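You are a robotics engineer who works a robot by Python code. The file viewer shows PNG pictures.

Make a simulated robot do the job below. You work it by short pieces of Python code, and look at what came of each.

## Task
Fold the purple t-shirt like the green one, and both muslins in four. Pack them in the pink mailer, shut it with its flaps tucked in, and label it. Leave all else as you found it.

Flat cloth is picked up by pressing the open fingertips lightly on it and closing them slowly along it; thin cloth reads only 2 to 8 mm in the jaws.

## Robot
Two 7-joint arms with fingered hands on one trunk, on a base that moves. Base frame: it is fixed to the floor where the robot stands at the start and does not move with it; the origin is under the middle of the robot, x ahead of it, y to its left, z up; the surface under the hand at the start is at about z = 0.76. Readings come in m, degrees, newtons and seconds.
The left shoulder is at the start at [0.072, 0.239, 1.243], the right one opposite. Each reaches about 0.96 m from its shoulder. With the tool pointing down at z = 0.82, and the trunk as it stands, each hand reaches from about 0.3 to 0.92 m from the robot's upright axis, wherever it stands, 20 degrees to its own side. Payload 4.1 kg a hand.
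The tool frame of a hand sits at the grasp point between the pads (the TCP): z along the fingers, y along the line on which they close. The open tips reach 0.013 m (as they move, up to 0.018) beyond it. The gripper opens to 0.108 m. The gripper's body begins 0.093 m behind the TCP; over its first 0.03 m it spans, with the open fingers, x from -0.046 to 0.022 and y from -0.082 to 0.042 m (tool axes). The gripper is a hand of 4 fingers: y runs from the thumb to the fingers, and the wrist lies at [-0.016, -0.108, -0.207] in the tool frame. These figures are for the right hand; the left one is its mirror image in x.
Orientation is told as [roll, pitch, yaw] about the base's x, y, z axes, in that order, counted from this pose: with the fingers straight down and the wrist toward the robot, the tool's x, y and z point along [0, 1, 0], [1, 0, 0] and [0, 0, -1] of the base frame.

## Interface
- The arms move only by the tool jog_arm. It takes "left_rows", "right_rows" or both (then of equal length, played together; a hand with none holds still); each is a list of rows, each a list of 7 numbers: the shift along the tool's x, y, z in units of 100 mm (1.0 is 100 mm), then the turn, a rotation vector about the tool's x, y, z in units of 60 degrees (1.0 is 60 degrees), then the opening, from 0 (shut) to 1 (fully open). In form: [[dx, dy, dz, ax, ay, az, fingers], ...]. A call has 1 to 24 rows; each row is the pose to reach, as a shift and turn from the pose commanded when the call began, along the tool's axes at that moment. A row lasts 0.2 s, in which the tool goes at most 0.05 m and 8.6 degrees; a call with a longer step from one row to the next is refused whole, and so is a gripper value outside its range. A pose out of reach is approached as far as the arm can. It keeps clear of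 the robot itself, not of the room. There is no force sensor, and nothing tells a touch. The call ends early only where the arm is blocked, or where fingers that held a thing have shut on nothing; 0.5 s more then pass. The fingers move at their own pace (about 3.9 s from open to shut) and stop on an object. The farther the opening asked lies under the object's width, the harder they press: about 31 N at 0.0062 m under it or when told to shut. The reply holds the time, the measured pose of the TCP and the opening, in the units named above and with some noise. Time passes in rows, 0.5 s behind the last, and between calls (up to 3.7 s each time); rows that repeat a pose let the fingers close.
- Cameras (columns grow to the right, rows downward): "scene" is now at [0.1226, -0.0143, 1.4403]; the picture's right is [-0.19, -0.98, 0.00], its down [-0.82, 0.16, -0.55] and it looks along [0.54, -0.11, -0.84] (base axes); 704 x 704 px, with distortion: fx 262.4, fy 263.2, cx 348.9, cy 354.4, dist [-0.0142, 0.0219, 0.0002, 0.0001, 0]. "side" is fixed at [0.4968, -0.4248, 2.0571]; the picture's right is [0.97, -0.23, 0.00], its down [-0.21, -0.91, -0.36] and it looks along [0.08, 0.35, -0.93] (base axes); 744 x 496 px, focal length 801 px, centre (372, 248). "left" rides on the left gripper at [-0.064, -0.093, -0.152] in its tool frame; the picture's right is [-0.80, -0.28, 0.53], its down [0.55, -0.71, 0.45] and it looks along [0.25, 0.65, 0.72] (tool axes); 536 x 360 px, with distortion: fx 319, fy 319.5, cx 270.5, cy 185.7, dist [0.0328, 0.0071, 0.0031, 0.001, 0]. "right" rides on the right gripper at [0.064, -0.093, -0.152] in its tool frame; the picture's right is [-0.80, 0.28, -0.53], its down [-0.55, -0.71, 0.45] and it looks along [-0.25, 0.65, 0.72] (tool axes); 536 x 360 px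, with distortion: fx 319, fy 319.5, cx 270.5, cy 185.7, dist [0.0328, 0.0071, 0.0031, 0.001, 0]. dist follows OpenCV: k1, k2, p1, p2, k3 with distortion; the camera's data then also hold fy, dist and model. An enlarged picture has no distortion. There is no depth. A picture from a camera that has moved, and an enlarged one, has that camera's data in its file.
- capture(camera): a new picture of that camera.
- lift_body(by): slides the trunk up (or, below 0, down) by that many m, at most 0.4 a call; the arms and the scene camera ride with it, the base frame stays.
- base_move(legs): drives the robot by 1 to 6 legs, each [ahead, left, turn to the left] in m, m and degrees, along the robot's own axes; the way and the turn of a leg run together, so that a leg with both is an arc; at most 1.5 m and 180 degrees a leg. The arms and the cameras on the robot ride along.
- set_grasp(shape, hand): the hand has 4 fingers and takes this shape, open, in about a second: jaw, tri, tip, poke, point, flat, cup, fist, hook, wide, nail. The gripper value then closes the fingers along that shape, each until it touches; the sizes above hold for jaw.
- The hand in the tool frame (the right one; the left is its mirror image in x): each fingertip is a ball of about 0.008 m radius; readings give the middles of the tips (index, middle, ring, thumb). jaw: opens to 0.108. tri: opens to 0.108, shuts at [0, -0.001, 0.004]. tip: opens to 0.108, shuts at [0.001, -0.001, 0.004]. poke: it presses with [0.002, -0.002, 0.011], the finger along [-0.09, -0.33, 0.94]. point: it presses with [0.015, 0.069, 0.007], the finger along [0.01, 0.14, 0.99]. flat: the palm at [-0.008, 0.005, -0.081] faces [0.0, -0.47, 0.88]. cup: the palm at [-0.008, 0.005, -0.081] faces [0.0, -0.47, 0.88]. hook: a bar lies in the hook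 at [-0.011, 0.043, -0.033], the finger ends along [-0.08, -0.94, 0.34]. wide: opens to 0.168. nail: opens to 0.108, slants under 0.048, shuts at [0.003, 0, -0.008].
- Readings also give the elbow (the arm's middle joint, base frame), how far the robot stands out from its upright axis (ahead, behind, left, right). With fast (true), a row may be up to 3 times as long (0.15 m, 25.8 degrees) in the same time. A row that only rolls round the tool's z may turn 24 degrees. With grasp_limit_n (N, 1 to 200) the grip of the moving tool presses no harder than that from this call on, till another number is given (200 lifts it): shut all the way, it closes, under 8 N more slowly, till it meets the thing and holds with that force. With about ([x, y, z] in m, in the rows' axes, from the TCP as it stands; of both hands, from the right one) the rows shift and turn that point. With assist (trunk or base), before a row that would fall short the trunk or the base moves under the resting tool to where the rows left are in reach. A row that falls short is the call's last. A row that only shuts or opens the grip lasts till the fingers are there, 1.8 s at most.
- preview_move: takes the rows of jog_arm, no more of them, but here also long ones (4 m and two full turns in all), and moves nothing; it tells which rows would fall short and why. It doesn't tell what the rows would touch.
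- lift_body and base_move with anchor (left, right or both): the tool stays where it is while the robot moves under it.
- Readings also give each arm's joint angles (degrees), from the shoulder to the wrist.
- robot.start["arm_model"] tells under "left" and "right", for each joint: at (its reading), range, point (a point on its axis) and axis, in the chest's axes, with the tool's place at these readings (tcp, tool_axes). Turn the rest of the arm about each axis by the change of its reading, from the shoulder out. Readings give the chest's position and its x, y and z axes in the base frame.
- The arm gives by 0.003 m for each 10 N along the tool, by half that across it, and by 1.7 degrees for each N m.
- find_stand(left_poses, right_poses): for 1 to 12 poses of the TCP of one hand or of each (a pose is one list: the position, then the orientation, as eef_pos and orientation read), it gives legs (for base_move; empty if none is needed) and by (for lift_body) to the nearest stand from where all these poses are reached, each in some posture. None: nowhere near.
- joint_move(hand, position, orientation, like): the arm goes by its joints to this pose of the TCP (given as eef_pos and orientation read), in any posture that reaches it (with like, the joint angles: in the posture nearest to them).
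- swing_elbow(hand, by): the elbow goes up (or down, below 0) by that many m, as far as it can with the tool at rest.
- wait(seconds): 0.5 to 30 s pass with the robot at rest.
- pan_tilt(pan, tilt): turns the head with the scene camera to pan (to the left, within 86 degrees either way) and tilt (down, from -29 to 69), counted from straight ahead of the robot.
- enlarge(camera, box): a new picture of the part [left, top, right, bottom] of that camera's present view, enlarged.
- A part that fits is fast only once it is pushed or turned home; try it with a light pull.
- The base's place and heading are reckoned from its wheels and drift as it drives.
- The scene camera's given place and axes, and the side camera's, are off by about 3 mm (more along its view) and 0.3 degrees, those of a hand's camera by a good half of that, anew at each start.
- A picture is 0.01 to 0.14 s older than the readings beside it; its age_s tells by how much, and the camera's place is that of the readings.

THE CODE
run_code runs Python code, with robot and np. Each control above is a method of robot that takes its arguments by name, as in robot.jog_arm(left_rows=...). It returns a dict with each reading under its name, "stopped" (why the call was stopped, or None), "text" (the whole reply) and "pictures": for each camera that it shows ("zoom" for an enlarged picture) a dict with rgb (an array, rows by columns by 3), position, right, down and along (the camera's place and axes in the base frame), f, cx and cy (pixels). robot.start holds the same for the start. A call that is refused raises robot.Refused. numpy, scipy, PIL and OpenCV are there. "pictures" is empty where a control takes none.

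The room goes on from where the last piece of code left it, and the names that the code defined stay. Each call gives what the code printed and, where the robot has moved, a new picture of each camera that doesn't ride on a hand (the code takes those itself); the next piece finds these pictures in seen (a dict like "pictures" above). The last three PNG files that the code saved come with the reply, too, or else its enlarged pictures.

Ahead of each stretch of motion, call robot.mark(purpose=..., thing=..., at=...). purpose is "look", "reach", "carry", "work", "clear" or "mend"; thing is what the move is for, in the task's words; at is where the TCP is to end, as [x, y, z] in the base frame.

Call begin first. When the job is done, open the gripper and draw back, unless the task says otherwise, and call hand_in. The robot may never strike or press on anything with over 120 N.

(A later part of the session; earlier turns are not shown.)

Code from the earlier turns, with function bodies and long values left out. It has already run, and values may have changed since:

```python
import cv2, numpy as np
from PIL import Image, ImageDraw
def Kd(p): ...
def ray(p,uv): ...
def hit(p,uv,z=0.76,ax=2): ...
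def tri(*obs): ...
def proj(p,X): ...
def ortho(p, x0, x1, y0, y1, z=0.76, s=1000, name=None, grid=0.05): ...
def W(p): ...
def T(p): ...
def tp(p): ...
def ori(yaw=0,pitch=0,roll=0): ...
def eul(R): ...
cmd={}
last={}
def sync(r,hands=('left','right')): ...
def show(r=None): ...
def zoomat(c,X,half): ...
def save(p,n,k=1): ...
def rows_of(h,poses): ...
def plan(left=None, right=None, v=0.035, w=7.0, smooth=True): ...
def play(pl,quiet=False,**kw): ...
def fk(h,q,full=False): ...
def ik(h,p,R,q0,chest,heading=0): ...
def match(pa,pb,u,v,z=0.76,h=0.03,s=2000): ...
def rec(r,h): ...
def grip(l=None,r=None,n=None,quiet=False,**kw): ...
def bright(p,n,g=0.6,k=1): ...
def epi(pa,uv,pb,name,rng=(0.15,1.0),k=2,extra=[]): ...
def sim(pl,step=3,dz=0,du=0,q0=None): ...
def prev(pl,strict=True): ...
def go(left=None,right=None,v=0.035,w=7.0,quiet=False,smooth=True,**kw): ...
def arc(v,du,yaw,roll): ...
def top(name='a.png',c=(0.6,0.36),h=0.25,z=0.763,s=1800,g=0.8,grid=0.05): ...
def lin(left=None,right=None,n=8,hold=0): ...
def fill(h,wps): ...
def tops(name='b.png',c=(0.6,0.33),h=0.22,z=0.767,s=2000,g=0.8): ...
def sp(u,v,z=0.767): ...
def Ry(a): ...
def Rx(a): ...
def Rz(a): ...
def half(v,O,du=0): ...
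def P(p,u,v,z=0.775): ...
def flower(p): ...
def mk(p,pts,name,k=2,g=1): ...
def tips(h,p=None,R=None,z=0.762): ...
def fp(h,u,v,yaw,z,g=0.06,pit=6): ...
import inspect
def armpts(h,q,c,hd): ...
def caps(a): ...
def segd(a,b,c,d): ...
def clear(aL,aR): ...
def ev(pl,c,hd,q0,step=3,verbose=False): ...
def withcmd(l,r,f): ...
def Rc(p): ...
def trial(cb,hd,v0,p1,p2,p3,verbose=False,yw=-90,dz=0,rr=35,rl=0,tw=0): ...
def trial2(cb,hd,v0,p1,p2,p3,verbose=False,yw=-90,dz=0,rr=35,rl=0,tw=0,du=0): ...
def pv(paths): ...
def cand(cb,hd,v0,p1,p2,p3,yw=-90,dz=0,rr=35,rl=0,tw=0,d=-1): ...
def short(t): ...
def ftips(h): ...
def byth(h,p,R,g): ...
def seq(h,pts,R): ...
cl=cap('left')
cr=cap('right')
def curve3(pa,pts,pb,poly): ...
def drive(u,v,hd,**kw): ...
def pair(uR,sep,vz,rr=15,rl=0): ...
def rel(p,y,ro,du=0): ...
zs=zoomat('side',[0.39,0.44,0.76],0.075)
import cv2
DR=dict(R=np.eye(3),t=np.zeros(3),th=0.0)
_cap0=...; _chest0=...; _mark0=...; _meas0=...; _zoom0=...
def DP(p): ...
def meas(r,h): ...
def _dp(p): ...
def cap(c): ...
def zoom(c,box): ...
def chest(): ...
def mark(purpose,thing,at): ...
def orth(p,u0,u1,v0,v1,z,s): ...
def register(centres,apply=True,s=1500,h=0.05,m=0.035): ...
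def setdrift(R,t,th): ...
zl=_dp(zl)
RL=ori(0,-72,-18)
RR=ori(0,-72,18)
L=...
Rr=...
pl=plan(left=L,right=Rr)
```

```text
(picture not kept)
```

```python
RL=ori(0,-70,-20);RR=ori(0,-70,20)
L=[([0.42,0.68,0.86],ori(-15,-25,-8),0.45),([0.345,0.56,0.80],ori(-4,-55,-18),0.55),byth('left',[0.355,0.507,0.724],RL,0.55),byth('left',[0.388,0.497,0.722],RL,0.55)]
for mid in ([([0.385,0.42,0.87],ori(8,-15,15),0.45),([0.345,0.365,0.80],ori(4,-50,20),0.55)],[([0.385,0.42,0.87],ori(15,-15,25),0.45),([0.345,0.365,0.80],ori(10,-50,28),0.55)]):
    Rr=mid+[byth('right',[0.355,0.370,0.730],RR,0.55),byth('right',[0.391,0.381,0.730],RR,0.55)]
    pl=plan(left=L,right=Rr);ok=prev(pl,False);print(ok)
    if ok:break
```

```text
True
at 311 s; pictures: scene, side
```

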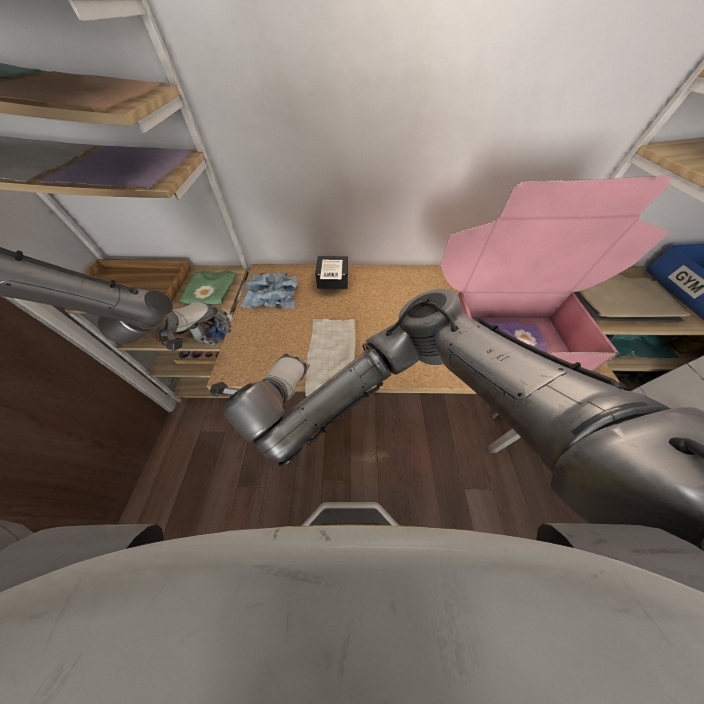

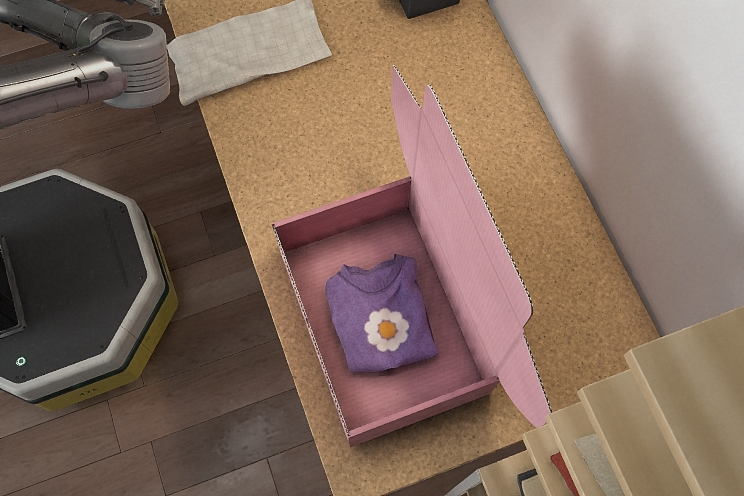

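```python
mark('reach','grey muslin',Rr[-1][0]);r=play(pl)
print(ftips('left'),ftips('right'))
def hands(name='l.png',g=0.8):
    global cl,cr
    cl=cap('left');cr=cap('right')
    Image.fromarray((255*(np.vstack([cl['rgb'],cr['rgb']])/255.)**g).astype(np.uint8)).resize((804,1080),Image.LANCZOS).save(name)
hands();zs=zoomat('side',[0.39,0.44,0.76],0.075); bright(zs,'b.png',0.8)
```

```text
left p [0.3975 0.4956 0.7568] rpy [-19.9 -70.    0.1] err_mm [ 0.4 -0.2 -0.7] w 0.0588 q [35.8, 36.4, -108.7, 99.9, 97.7, 95.8, -48.6]
right p [0.4    0.3807 0.7657] rpy [ 20.1 -70.   -0.2] err_mm [-0.1 -1.4  0.2] w 0.0588 q [36.5, 22.4, -111.1, 73.4, -74.1, -96.3, 144.8]
[[0.4106 0.4867 0.7926]
 [0.4161 0.5038 0.7904]
 [0.4191 0.5222 0.7906]
 [0.3878 0.4997 0.721 ]] [[0.4138 0.3911 0.7999]
 [0.42   0.3735 0.7982]
 [0.422  0.3564 0.7975]
 [0.3911 0.379  0.7283]]
at 316 s; pictures: scene, side, l.png, b.png
```

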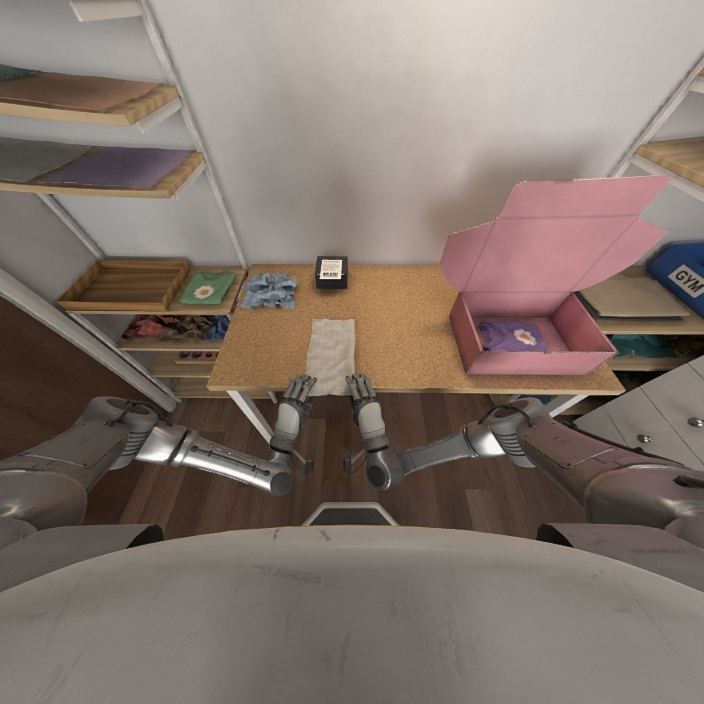

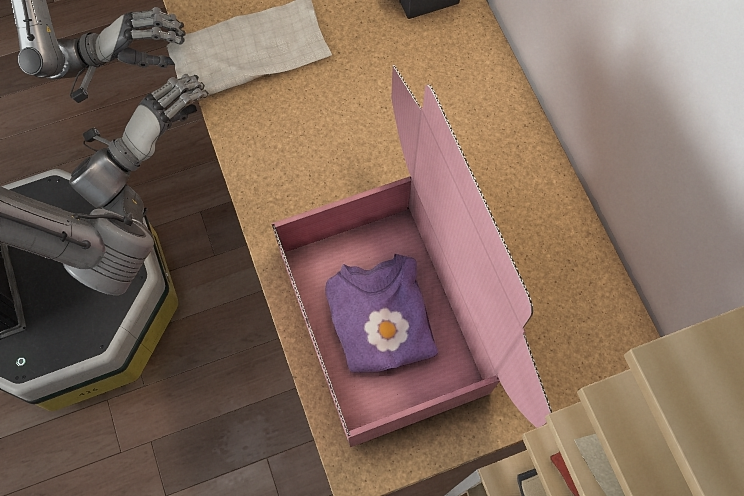

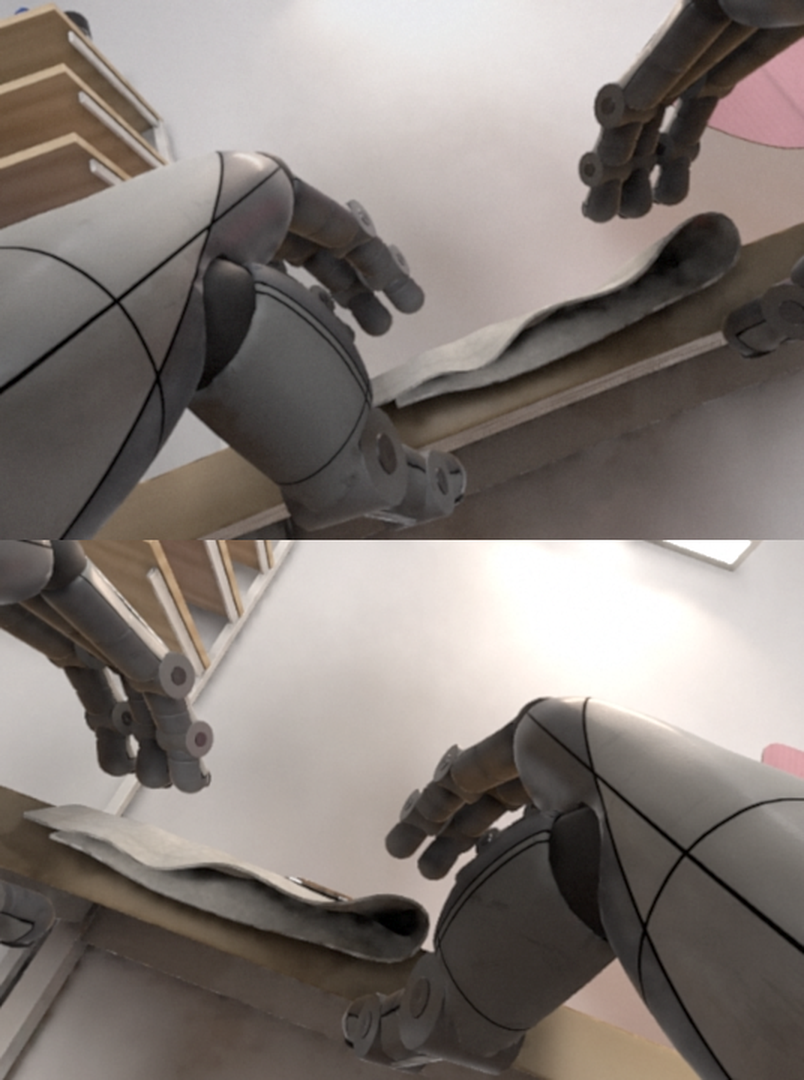

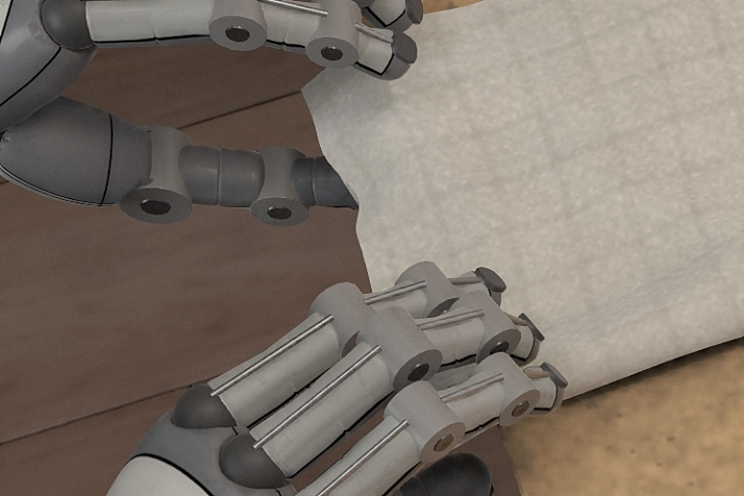

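```python
k=1.5
print('lower corner',tri((cl,(397/k,406/k)),(cr,(50/k,(833-540)/k))))
print('upper corner',tri((zs,(302,90)),(cr,(24/k,(815-540)/k))))
print('fold tip',tri((cl,(738/k,232/k)),(cr,(428/k,(925-540)/k))))
print('table lower edge',hit(cl,(600/k,380/k),0.730),hit(cr,(200/k,(968-540)/k),0.730))
print(hit(cl,(600/k,380/k),0.405,0),hit(cr,(200/k,(968-540)/k),0.405,0))
Image.new('RGB',(8,8)).save('a.png')
```

```text
lower corner (array([0.3879, 0.5047, 0.7478]), np.float64(0.00017343766415177378))
upper corner (array([0.3832, 0.512 , 0.7496]), np.float64(0.0003493384752386872))
fold tip (array([0.3798, 0.3707, 0.7619]), np.float64(0.0016183365824807589))
table lower edge [0.3454 0.4477 0.73  ] [0.2969 0.4121 0.73  ]
[0.405  0.4303 0.7316] [0.405  0.4415 0.7236]
at 316 s; pictures: a.png
```

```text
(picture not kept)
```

```python
pl={'left':seq('left',[([0.388,0.498,0.722],0.55,0),([0.394,0.493,0.734],0.45,2),([0.3945,0.492,0.760],0.0,9),([0.3945,0.492,0.760],0.0,2)],RL),
    'right':seq('right',[([0.391,0.381,0.730],0.55,0),([0.395,0.384,0.738],0.45,2),([0.395,0.384,0.760],0.0,9),([0.395,0.384,0.760],0.0,2)],RR)}
prev(pl);mark('reach','grey muslin',pl['right'][-1][0]);r=play(pl,grasp_limit_n=14)
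hands()
vL,vR=cmd['left'][0][1],cmd['right'][0][1];print(vL,vR)
def pr2(wps,vL,vR,ro=20): return [([u,vL,z],ori(0,p,-ro)) for u,z,p in wps],[([u,vR,z],ori(0,p,ro)) for u,z,p in wps]
L,Rr=pr2([(0.378,0.81,-45),(0.362,0.865,-15),(0.35,0.91,10)],vL+0.001,vR-0.001)
pl=plan(left=L,right=Rr,v=0.02,w=8);prev(pl)
mark('work','grey muslin',Rr[-1][0]);r=play(pl)
tops('b.png',c=(0.50,0.40),h=0.2,z=0.764,s=1800);top('a.png',c=(0.50,0.44),h=0.2,z=0.764,s=1800)
```

```text
left p [0.3962 0.4943 0.7689] rpy [-19.9 -70.    0.1] err_mm [ 0.9  0.3 -0.4] w 0.006 q [36.2, 37.6, -108.3, 102.8, 97.6, 95.4, -50.3]
right p [0.3958 0.381  0.7694] rpy [ 20.  -70.   -0.1] err_mm [ 0.1 -1.1  0.1] w 0.009 q [36.4, 22.8, -110.9, 74.6, -74.5, -96.5, 143.8]
0.4939657530507629 0.3820342469492371
left p [0.3503 0.4946 0.9096] rpy [-19.6   9.8  -0.1] err_mm [ 0.3 -0.4 -0.4] w 0.0051 q [8.9, 13.1, -26.4, 140.7, 15.5, -108.2, 48.8]
right p [0.3498 0.38   0.9106] rpy [20.3  9.8 -0. ] err_mm [-0.2 -1.   0.6] w 0.0066 q [55.8, 43.4, -85.1, 139.4, 23.7, -82.5, 118.9]
at 327 s; pictures: scene, side, l.png, b.png, a.png
```

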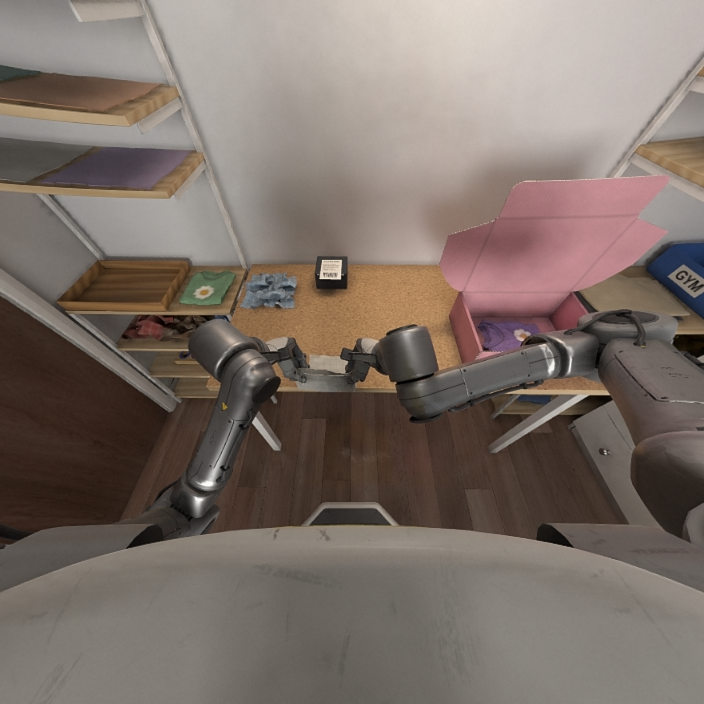

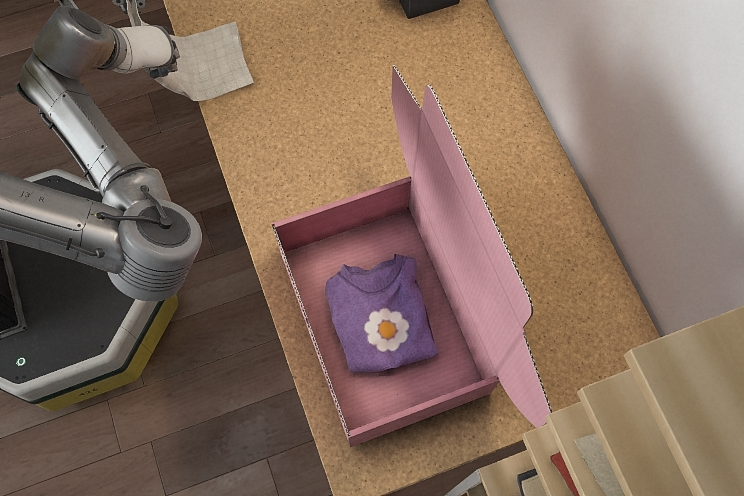

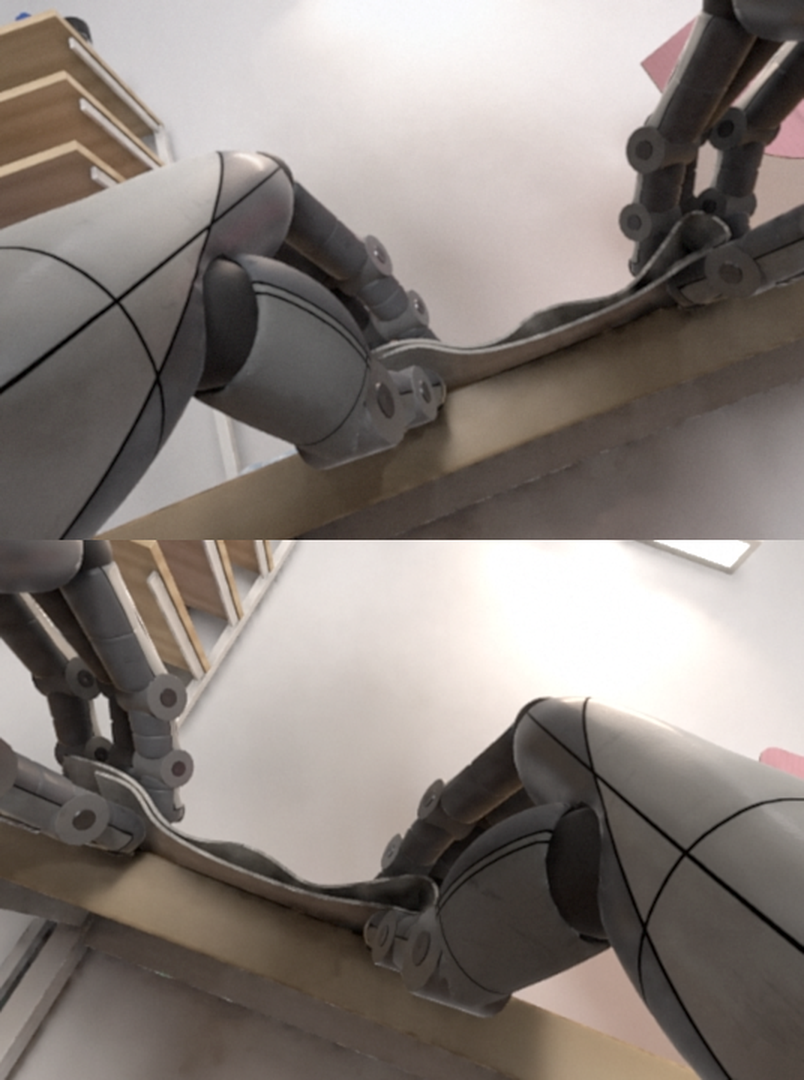

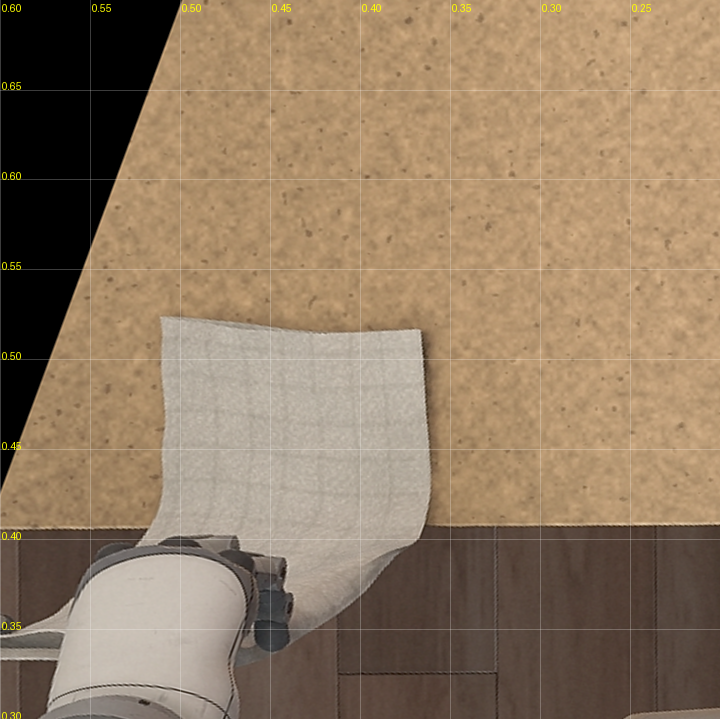

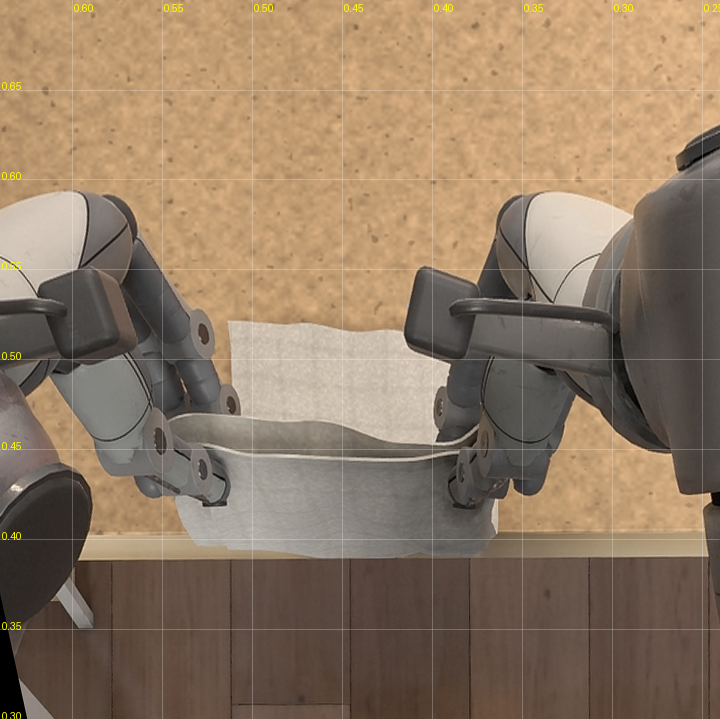

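```python
hands();bright(zoomat('scene',cmd['left'][0],0.04),'a.png',0.8);bright(zoomat('right',cmd['left'][0],0.04),'b.png',0.8)
```

```text
at 327 s; pictures: l.png, a.png, b.png
```

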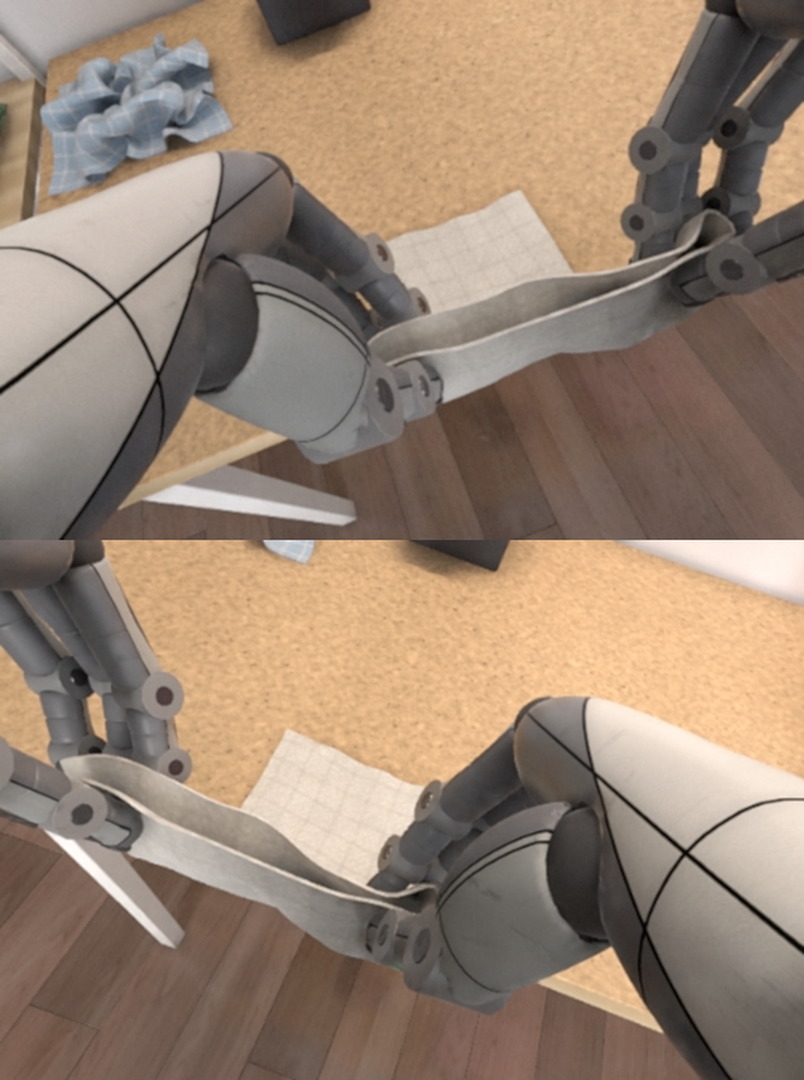

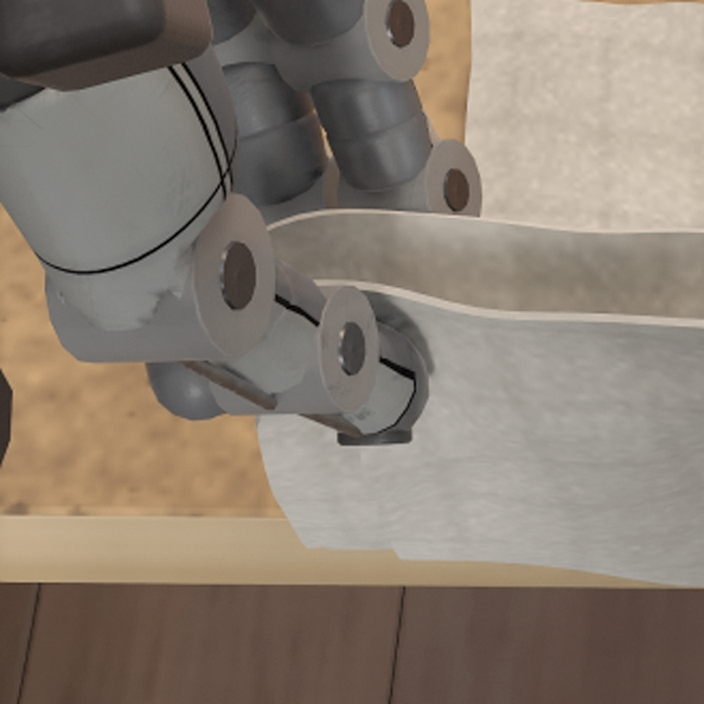

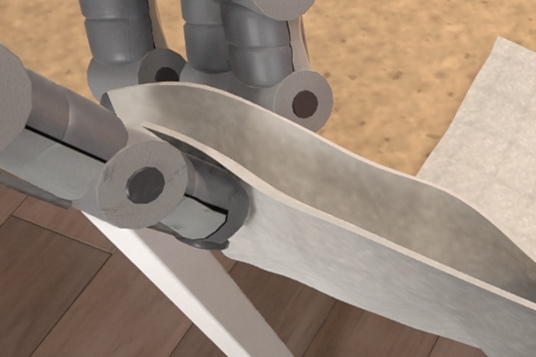

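```python
L,Rr=pr2([(0.385,0.895,14),(0.43,0.865,20),(0.47,0.825,27),(0.491,0.791,30)],0.4945,0.381)
L=[([p[0]+0.002*i/3,p[1],p[2]-0.001*i/3],R) for i,(p,R) in enumerate(L)];Rr=[([p[0]-0.003*i/3,p[1],p[2]+0.002*i/3],R) for i,(p,R) in enumerate(Rr)]
pl=plan(left=L,right=Rr,v=0.02);prev(pl)
mark('work','grey muslin',Rr[-1][0]);r=play(pl)
tops('b.png',c=(0.48,0.42),h=0.15,z=0.77,s=2400);top('a.png',c=(0.48,0.44),h=0.15,z=0.77,s=2400);hands()
```

```text
left p [0.494  0.4936 0.7893] rpy [-20.   29.8  -0. ] err_mm [ 1.  -0.9 -0.7] w 0.0036 q [26.6, 13.4, -21.9, 94.7, 33.0, -96.0, 44.9]
right p [0.4879 0.3804 0.7932] rpy [20.3 29.8  0.2] err_mm [-0.1 -0.6  0.2] w 0.0066 q [59.7, 36.0, -82.0, 98.4, 59.2, -57.3, 91.2]
at 330 s; pictures: scene, side, b.png, a.png, l.png
```

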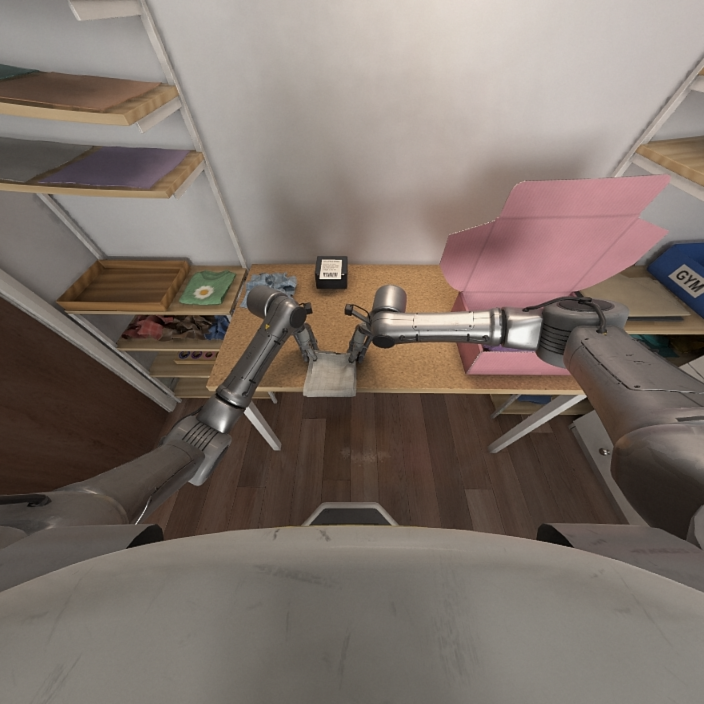

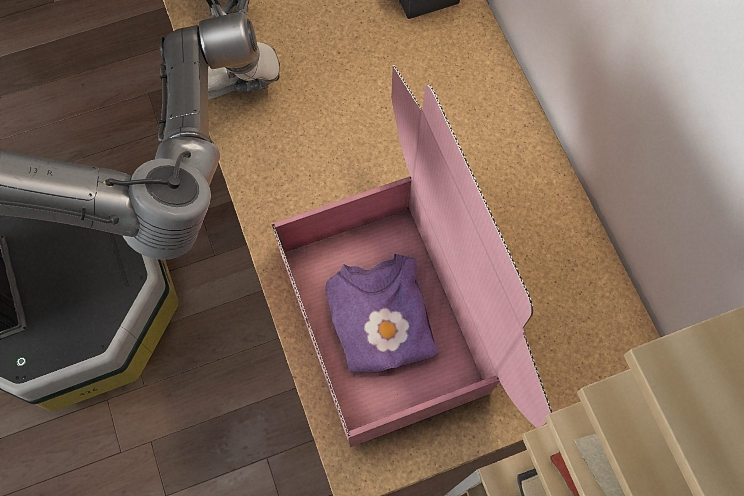

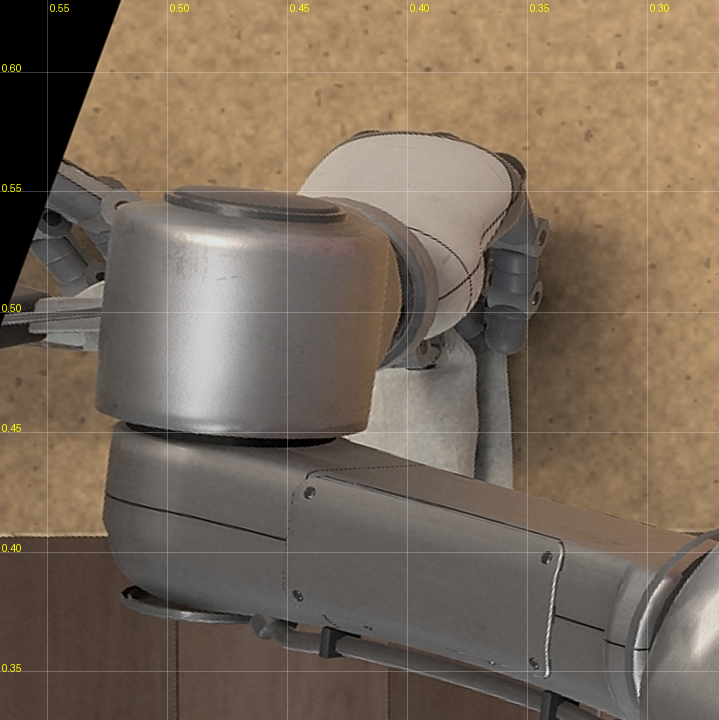

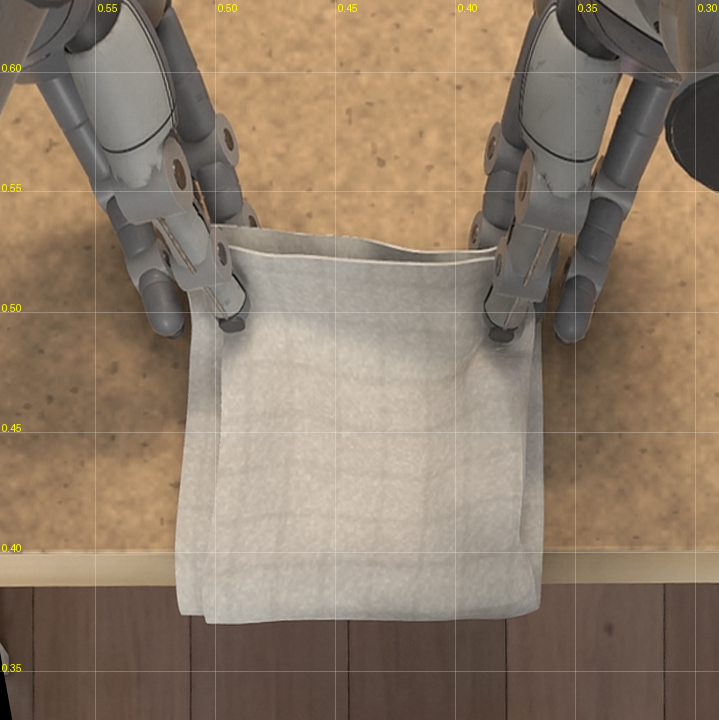

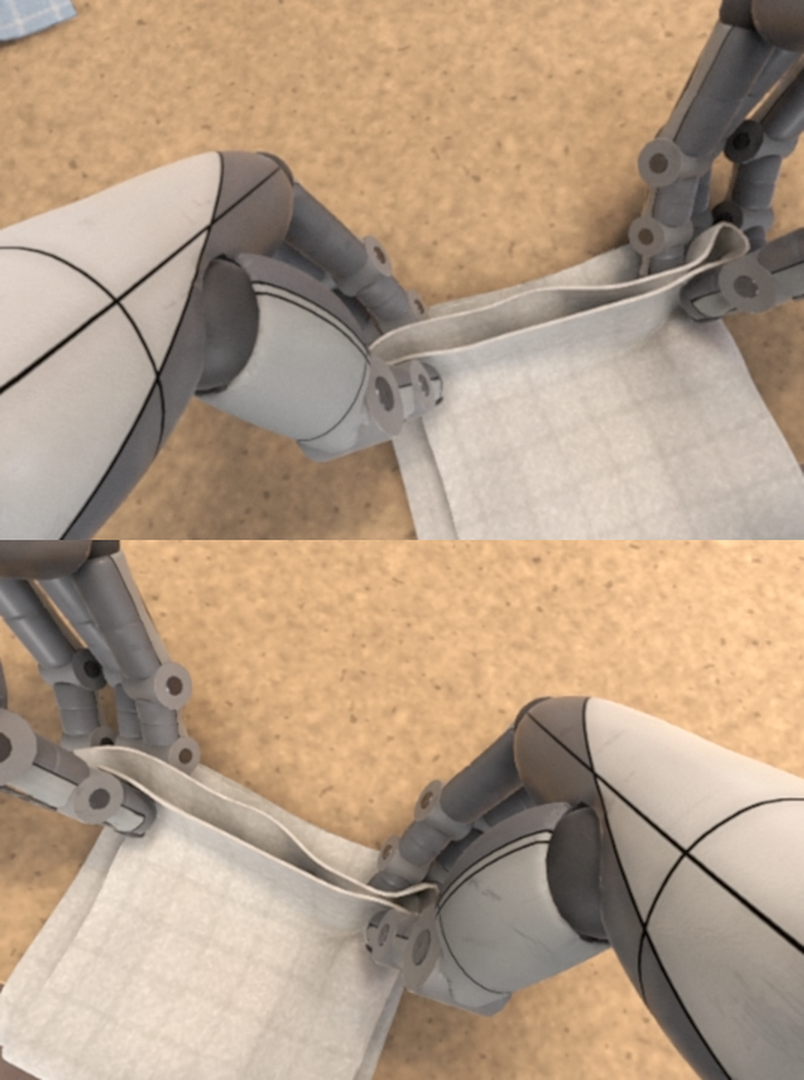

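```python
pL=cmd['left'][0].copy();pR=cmd['right'][0].copy()
def rel(p,ro):
    return [(p+[0,0,0.002],ori(0,30,ro),0.17),(p+[0.034,0,0.007],ori(0,28,ro),0.24),(p+[0.035,-np.sign(ro)*0.01,0.07],ori(0,10,ro),0.35)]
pl=plan(left=rel(pL,-20),right=rel(pR,20),v=[0.01,0.009,0.025]);prev(pl)
mark('clear','grey muslin',pl['right'][-1][0]);r=play(pl)
tops('b.png',c=(0.48,0.42),h=0.15,z=0.77,s=2400);top('a.png',c=(0.48,0.44),h=0.15,z=0.77,s=2400);hands()
```

```text
left p [0.5283 0.5037 0.8598] rpy [-19.9  10.1   0.2] err_mm [ 0.3 -0.8 -0.2] w 0.0369 q [24.6, 15.8, -21.5, 107.1, 24.7, -88.5, 43.8]
right p [0.5233 0.3699 0.8633] rpy [20.  10.  -0.1] err_mm [ 0.3 -1.1  0.3] w 0.0351 q [59.6, 41.4, -80.8, 109.1, 35.9, -60.0, 101.3]
at 333 s; pictures: scene, side, b.png, a.png, l.png
```

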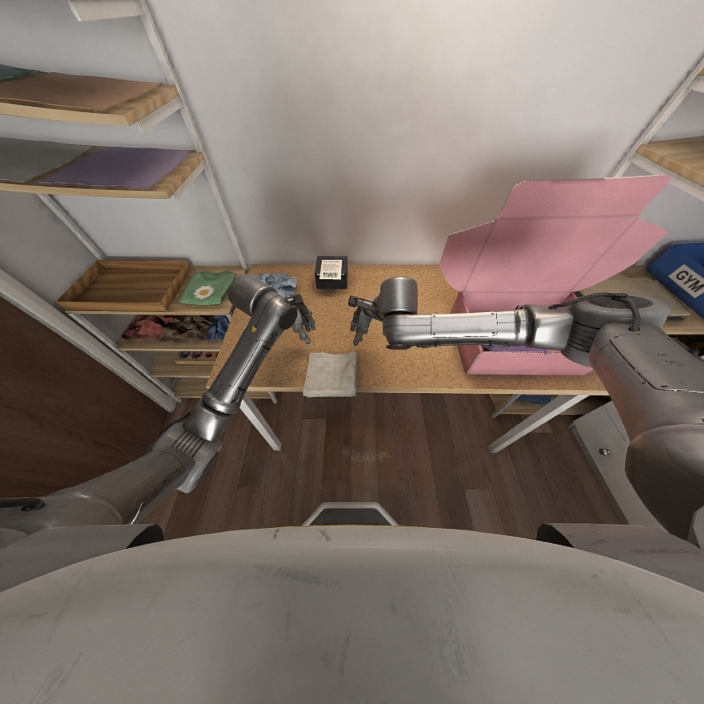

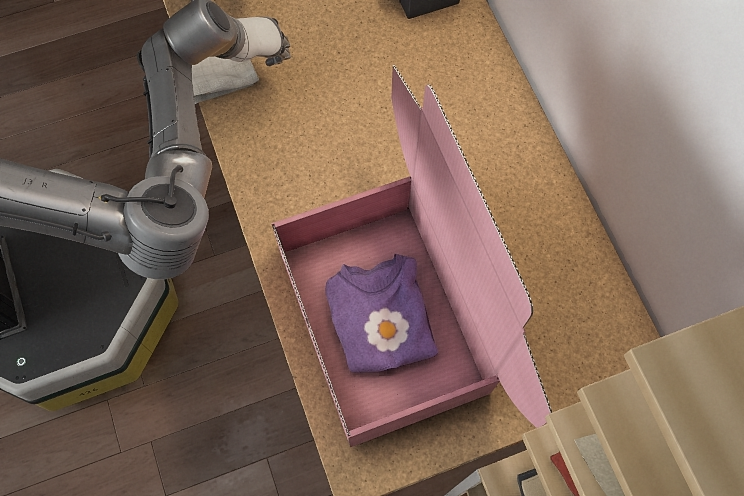

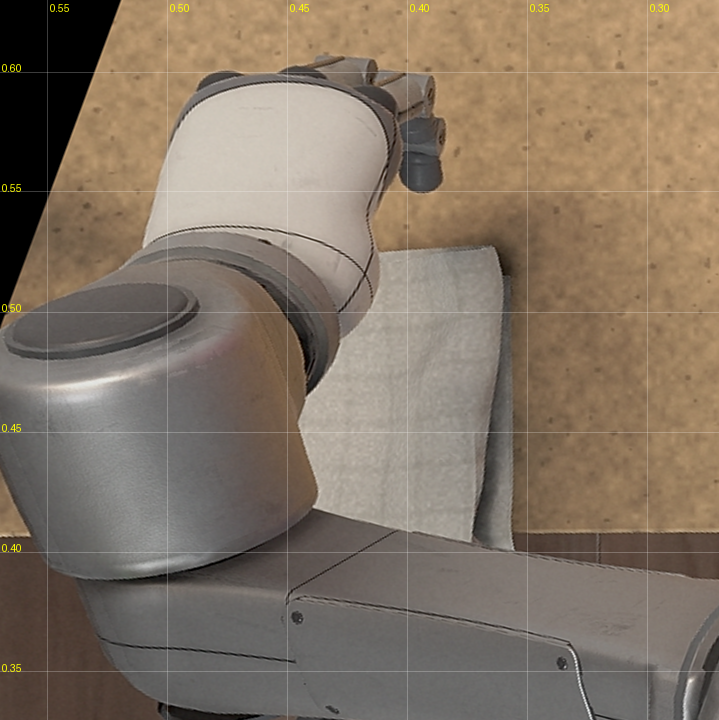

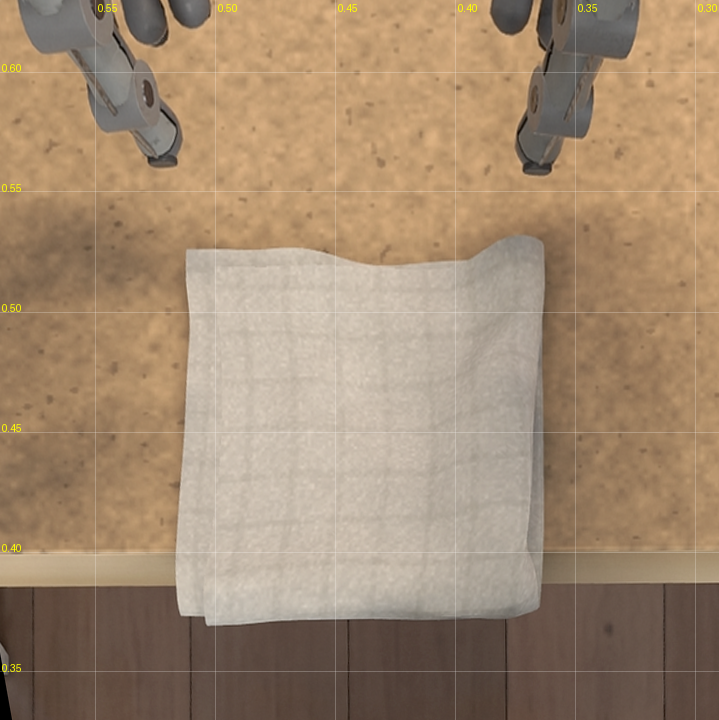

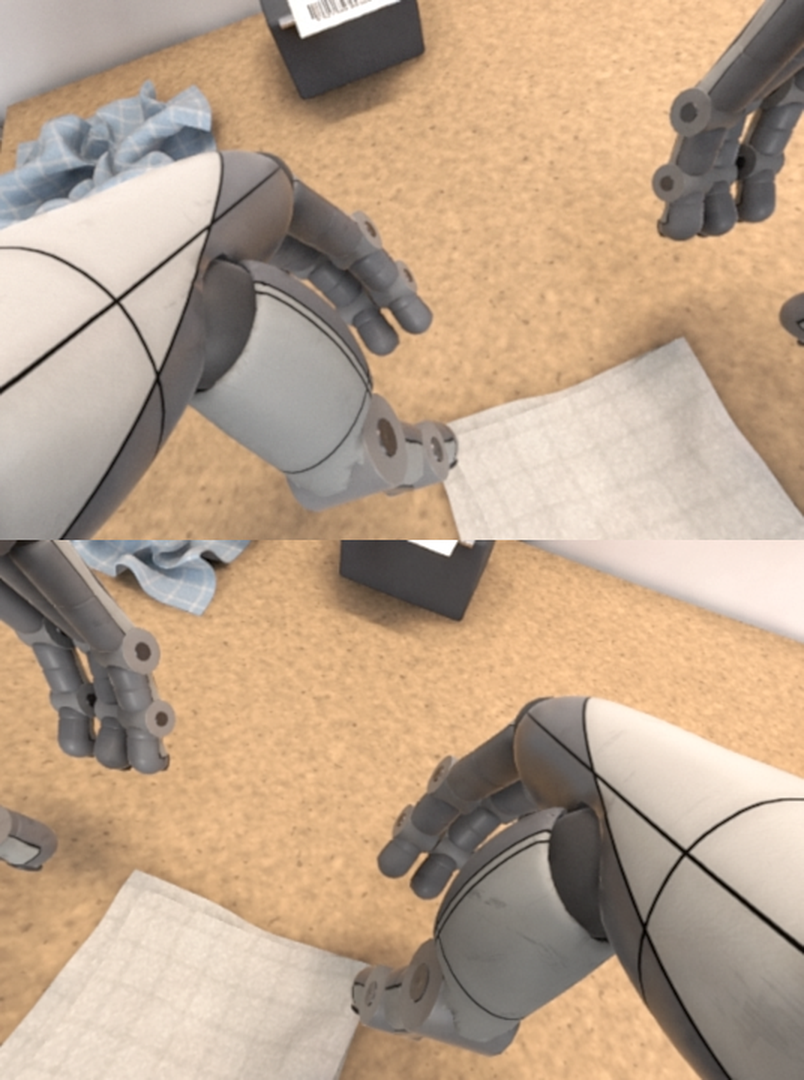

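```python
def toclamp(vL,vR,zt=0.725,g=0.62,ut=0.390):
    L=[([0.41,vL+0.025,0.865],ori(0,-22,-20),0.55),([0.34,vL+0.025,0.805],ori(0,-55,-20),g),byth('left',[0.345,vL+0.018,zt+0.002],RL,g),byth('left',[ut,vL+0.004,zt],RL,g)]
    R=[([0.41,vR-0.025,0.865],ori(0,-22,20),0.55),([0.34,vR-0.025,0.805],ori(0,-55,20),g),byth('right',[0.345,vR-0.018,zt+0.002],RR,g),byth('right',[ut,vR-0.004,zt],RR,g)]
    return plan(left=L,right=R)
pl=toclamp(0.488,0.382);prev(pl)
mark('reach','grey muslin',pl['right'][-1][0]);r=play(pl)
hands();zs=zoomat('side',[0.42,0.44,0.76],0.1); bright(zs,'b.png',0.8)
```

```text
left p [0.4011 0.4902 0.7637] rpy [-20.3 -70.    0.5] err_mm [ 1.  -0.2 -0.2] w 0.0669 q [-18.2, -1.5, -19.9, 85.4, -9.4, 38.8, 9.7]
right p [0.4    0.378  0.7637] rpy [ 20.4 -70.   -0.4] err_mm [-0.1 -1.5 -0.2] w 0.0687 q [28.8, 24.2, -98.2, 72.4, -85.2, -87.0, 143.9]
at 336 s; pictures: scene, side, l.png, b.png
```

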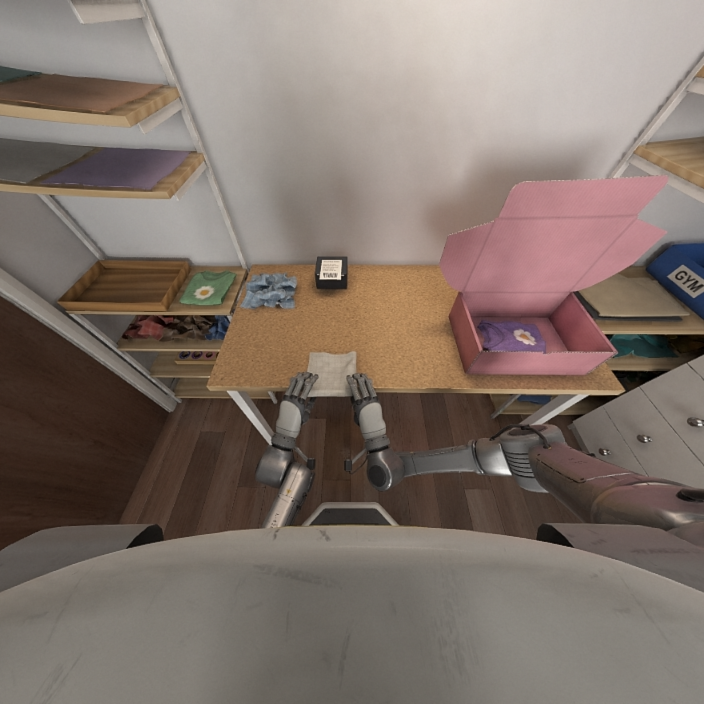

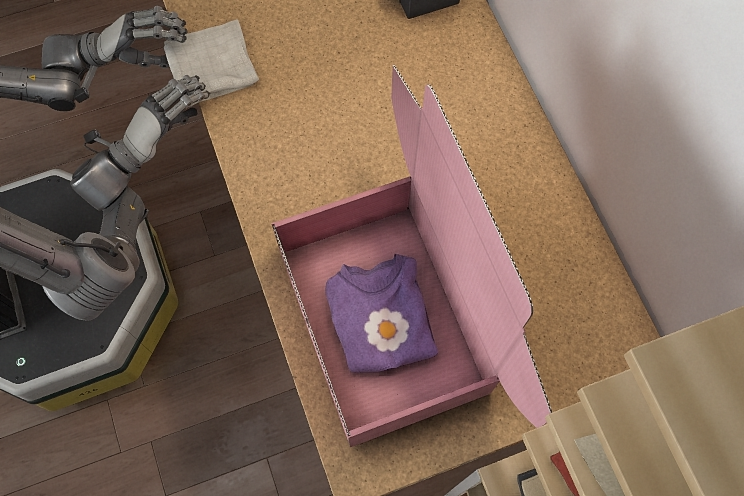

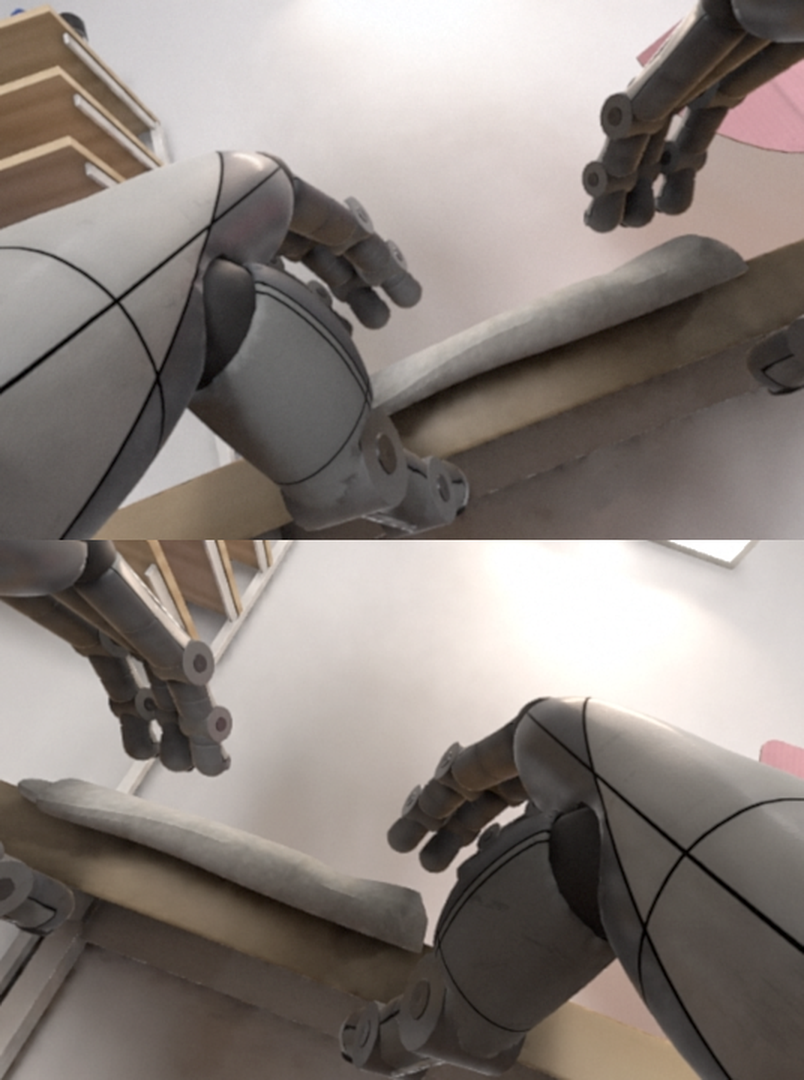

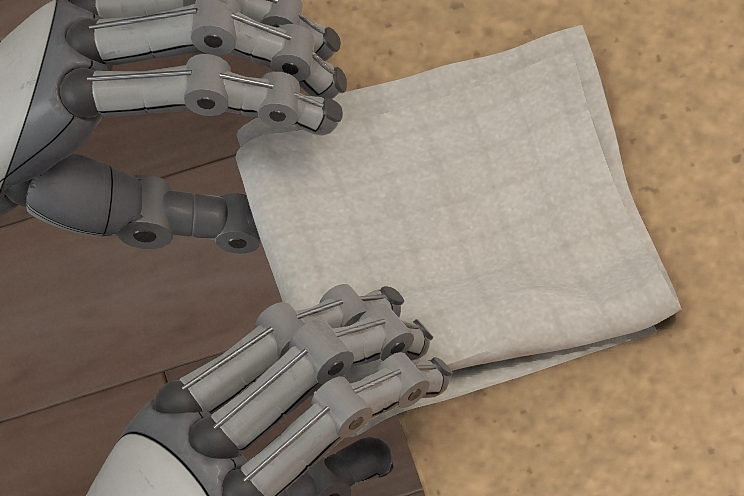

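```python
def clamp(vL,vR,zt=0.725,g=0.62,ut=0.390,ue=0.395,**kw):
    n=int(np.ceil((g-0.1)/0.05))
    pl={'left':seq('left',[([ut,vL+0.004,zt],g,0),([ue-0.0005,vL,zt+0.01],g-0.1,2),([ue,vL,0.759],0.0,n),([ue,vL,0.759],0.0,2)],RL),
        'right':seq('right',[([ut,vR-0.004,zt],g,0),([ue-0.0005,vR,zt+0.01],g-0.1,2),([ue,vR,0.759],0.0,n),([ue,vR,0.759],0.0,2)],RR)}
    mark('reach',thing,pl['right'][-1][0]);return play(pl,grasp_limit_n=14)
thing='grey muslin'
r=clamp(0.488,0.382)
vL,vR=cmd['left'][0][1],cmd['right'][0][1]
L,Rr=pr2([(0.40,0.82,-60),(0.46,0.92,-38),(0.56,1.03,-20)],vL,vR)
pl=plan(left=L,right=Rr,v=0.028);prev(pl)
mark('carry',thing,Rr[-1][0]);r=play(pl)
bright(zoomat('scene',[0.56,0.435,0.97],0.12),'a.png',0.8);bright(zoomat('side',[0.56,0.38,0.9],0.15),'b.png',0.8);hands()
```

```text
left p [0.3969 0.4896 0.7681] rpy [-20.2 -69.9   0.4] err_mm [ 1.2 -0.3 -0.2] w 0.0081 q [-19.1, -1.4, -20.2, 86.8, -9.8, 38.1, 9.9]
right p [0.3963 0.3791 0.7686] rpy [ 20.3 -69.9  -0.4] err_mm [ 0.5 -1.   0.3] w 0.0042 q [28.7, 24.6, -98.0, 73.9, -85.3, -87.0, 142.8]
left p [0.5602 0.4885 1.0303] rpy [-20.  -20.1   0.2] err_mm [ 0.2 -1.5  0.3] w 0.0048 q [27.9, 14.9, -21.0, 122.5, 9.8, -81.5, 42.2]
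right p [0.5599 0.378  1.0301] rpy [ 20.1 -19.9  -0.2] err_mm [-0.1 -2.   0.1] w 0.0027 q [60.4, 43.3, -72.4, 120.5, 10.2, -72.1, 102.8]
at 349 s; pictures: scene, side, a.png, b.png, l.png
```

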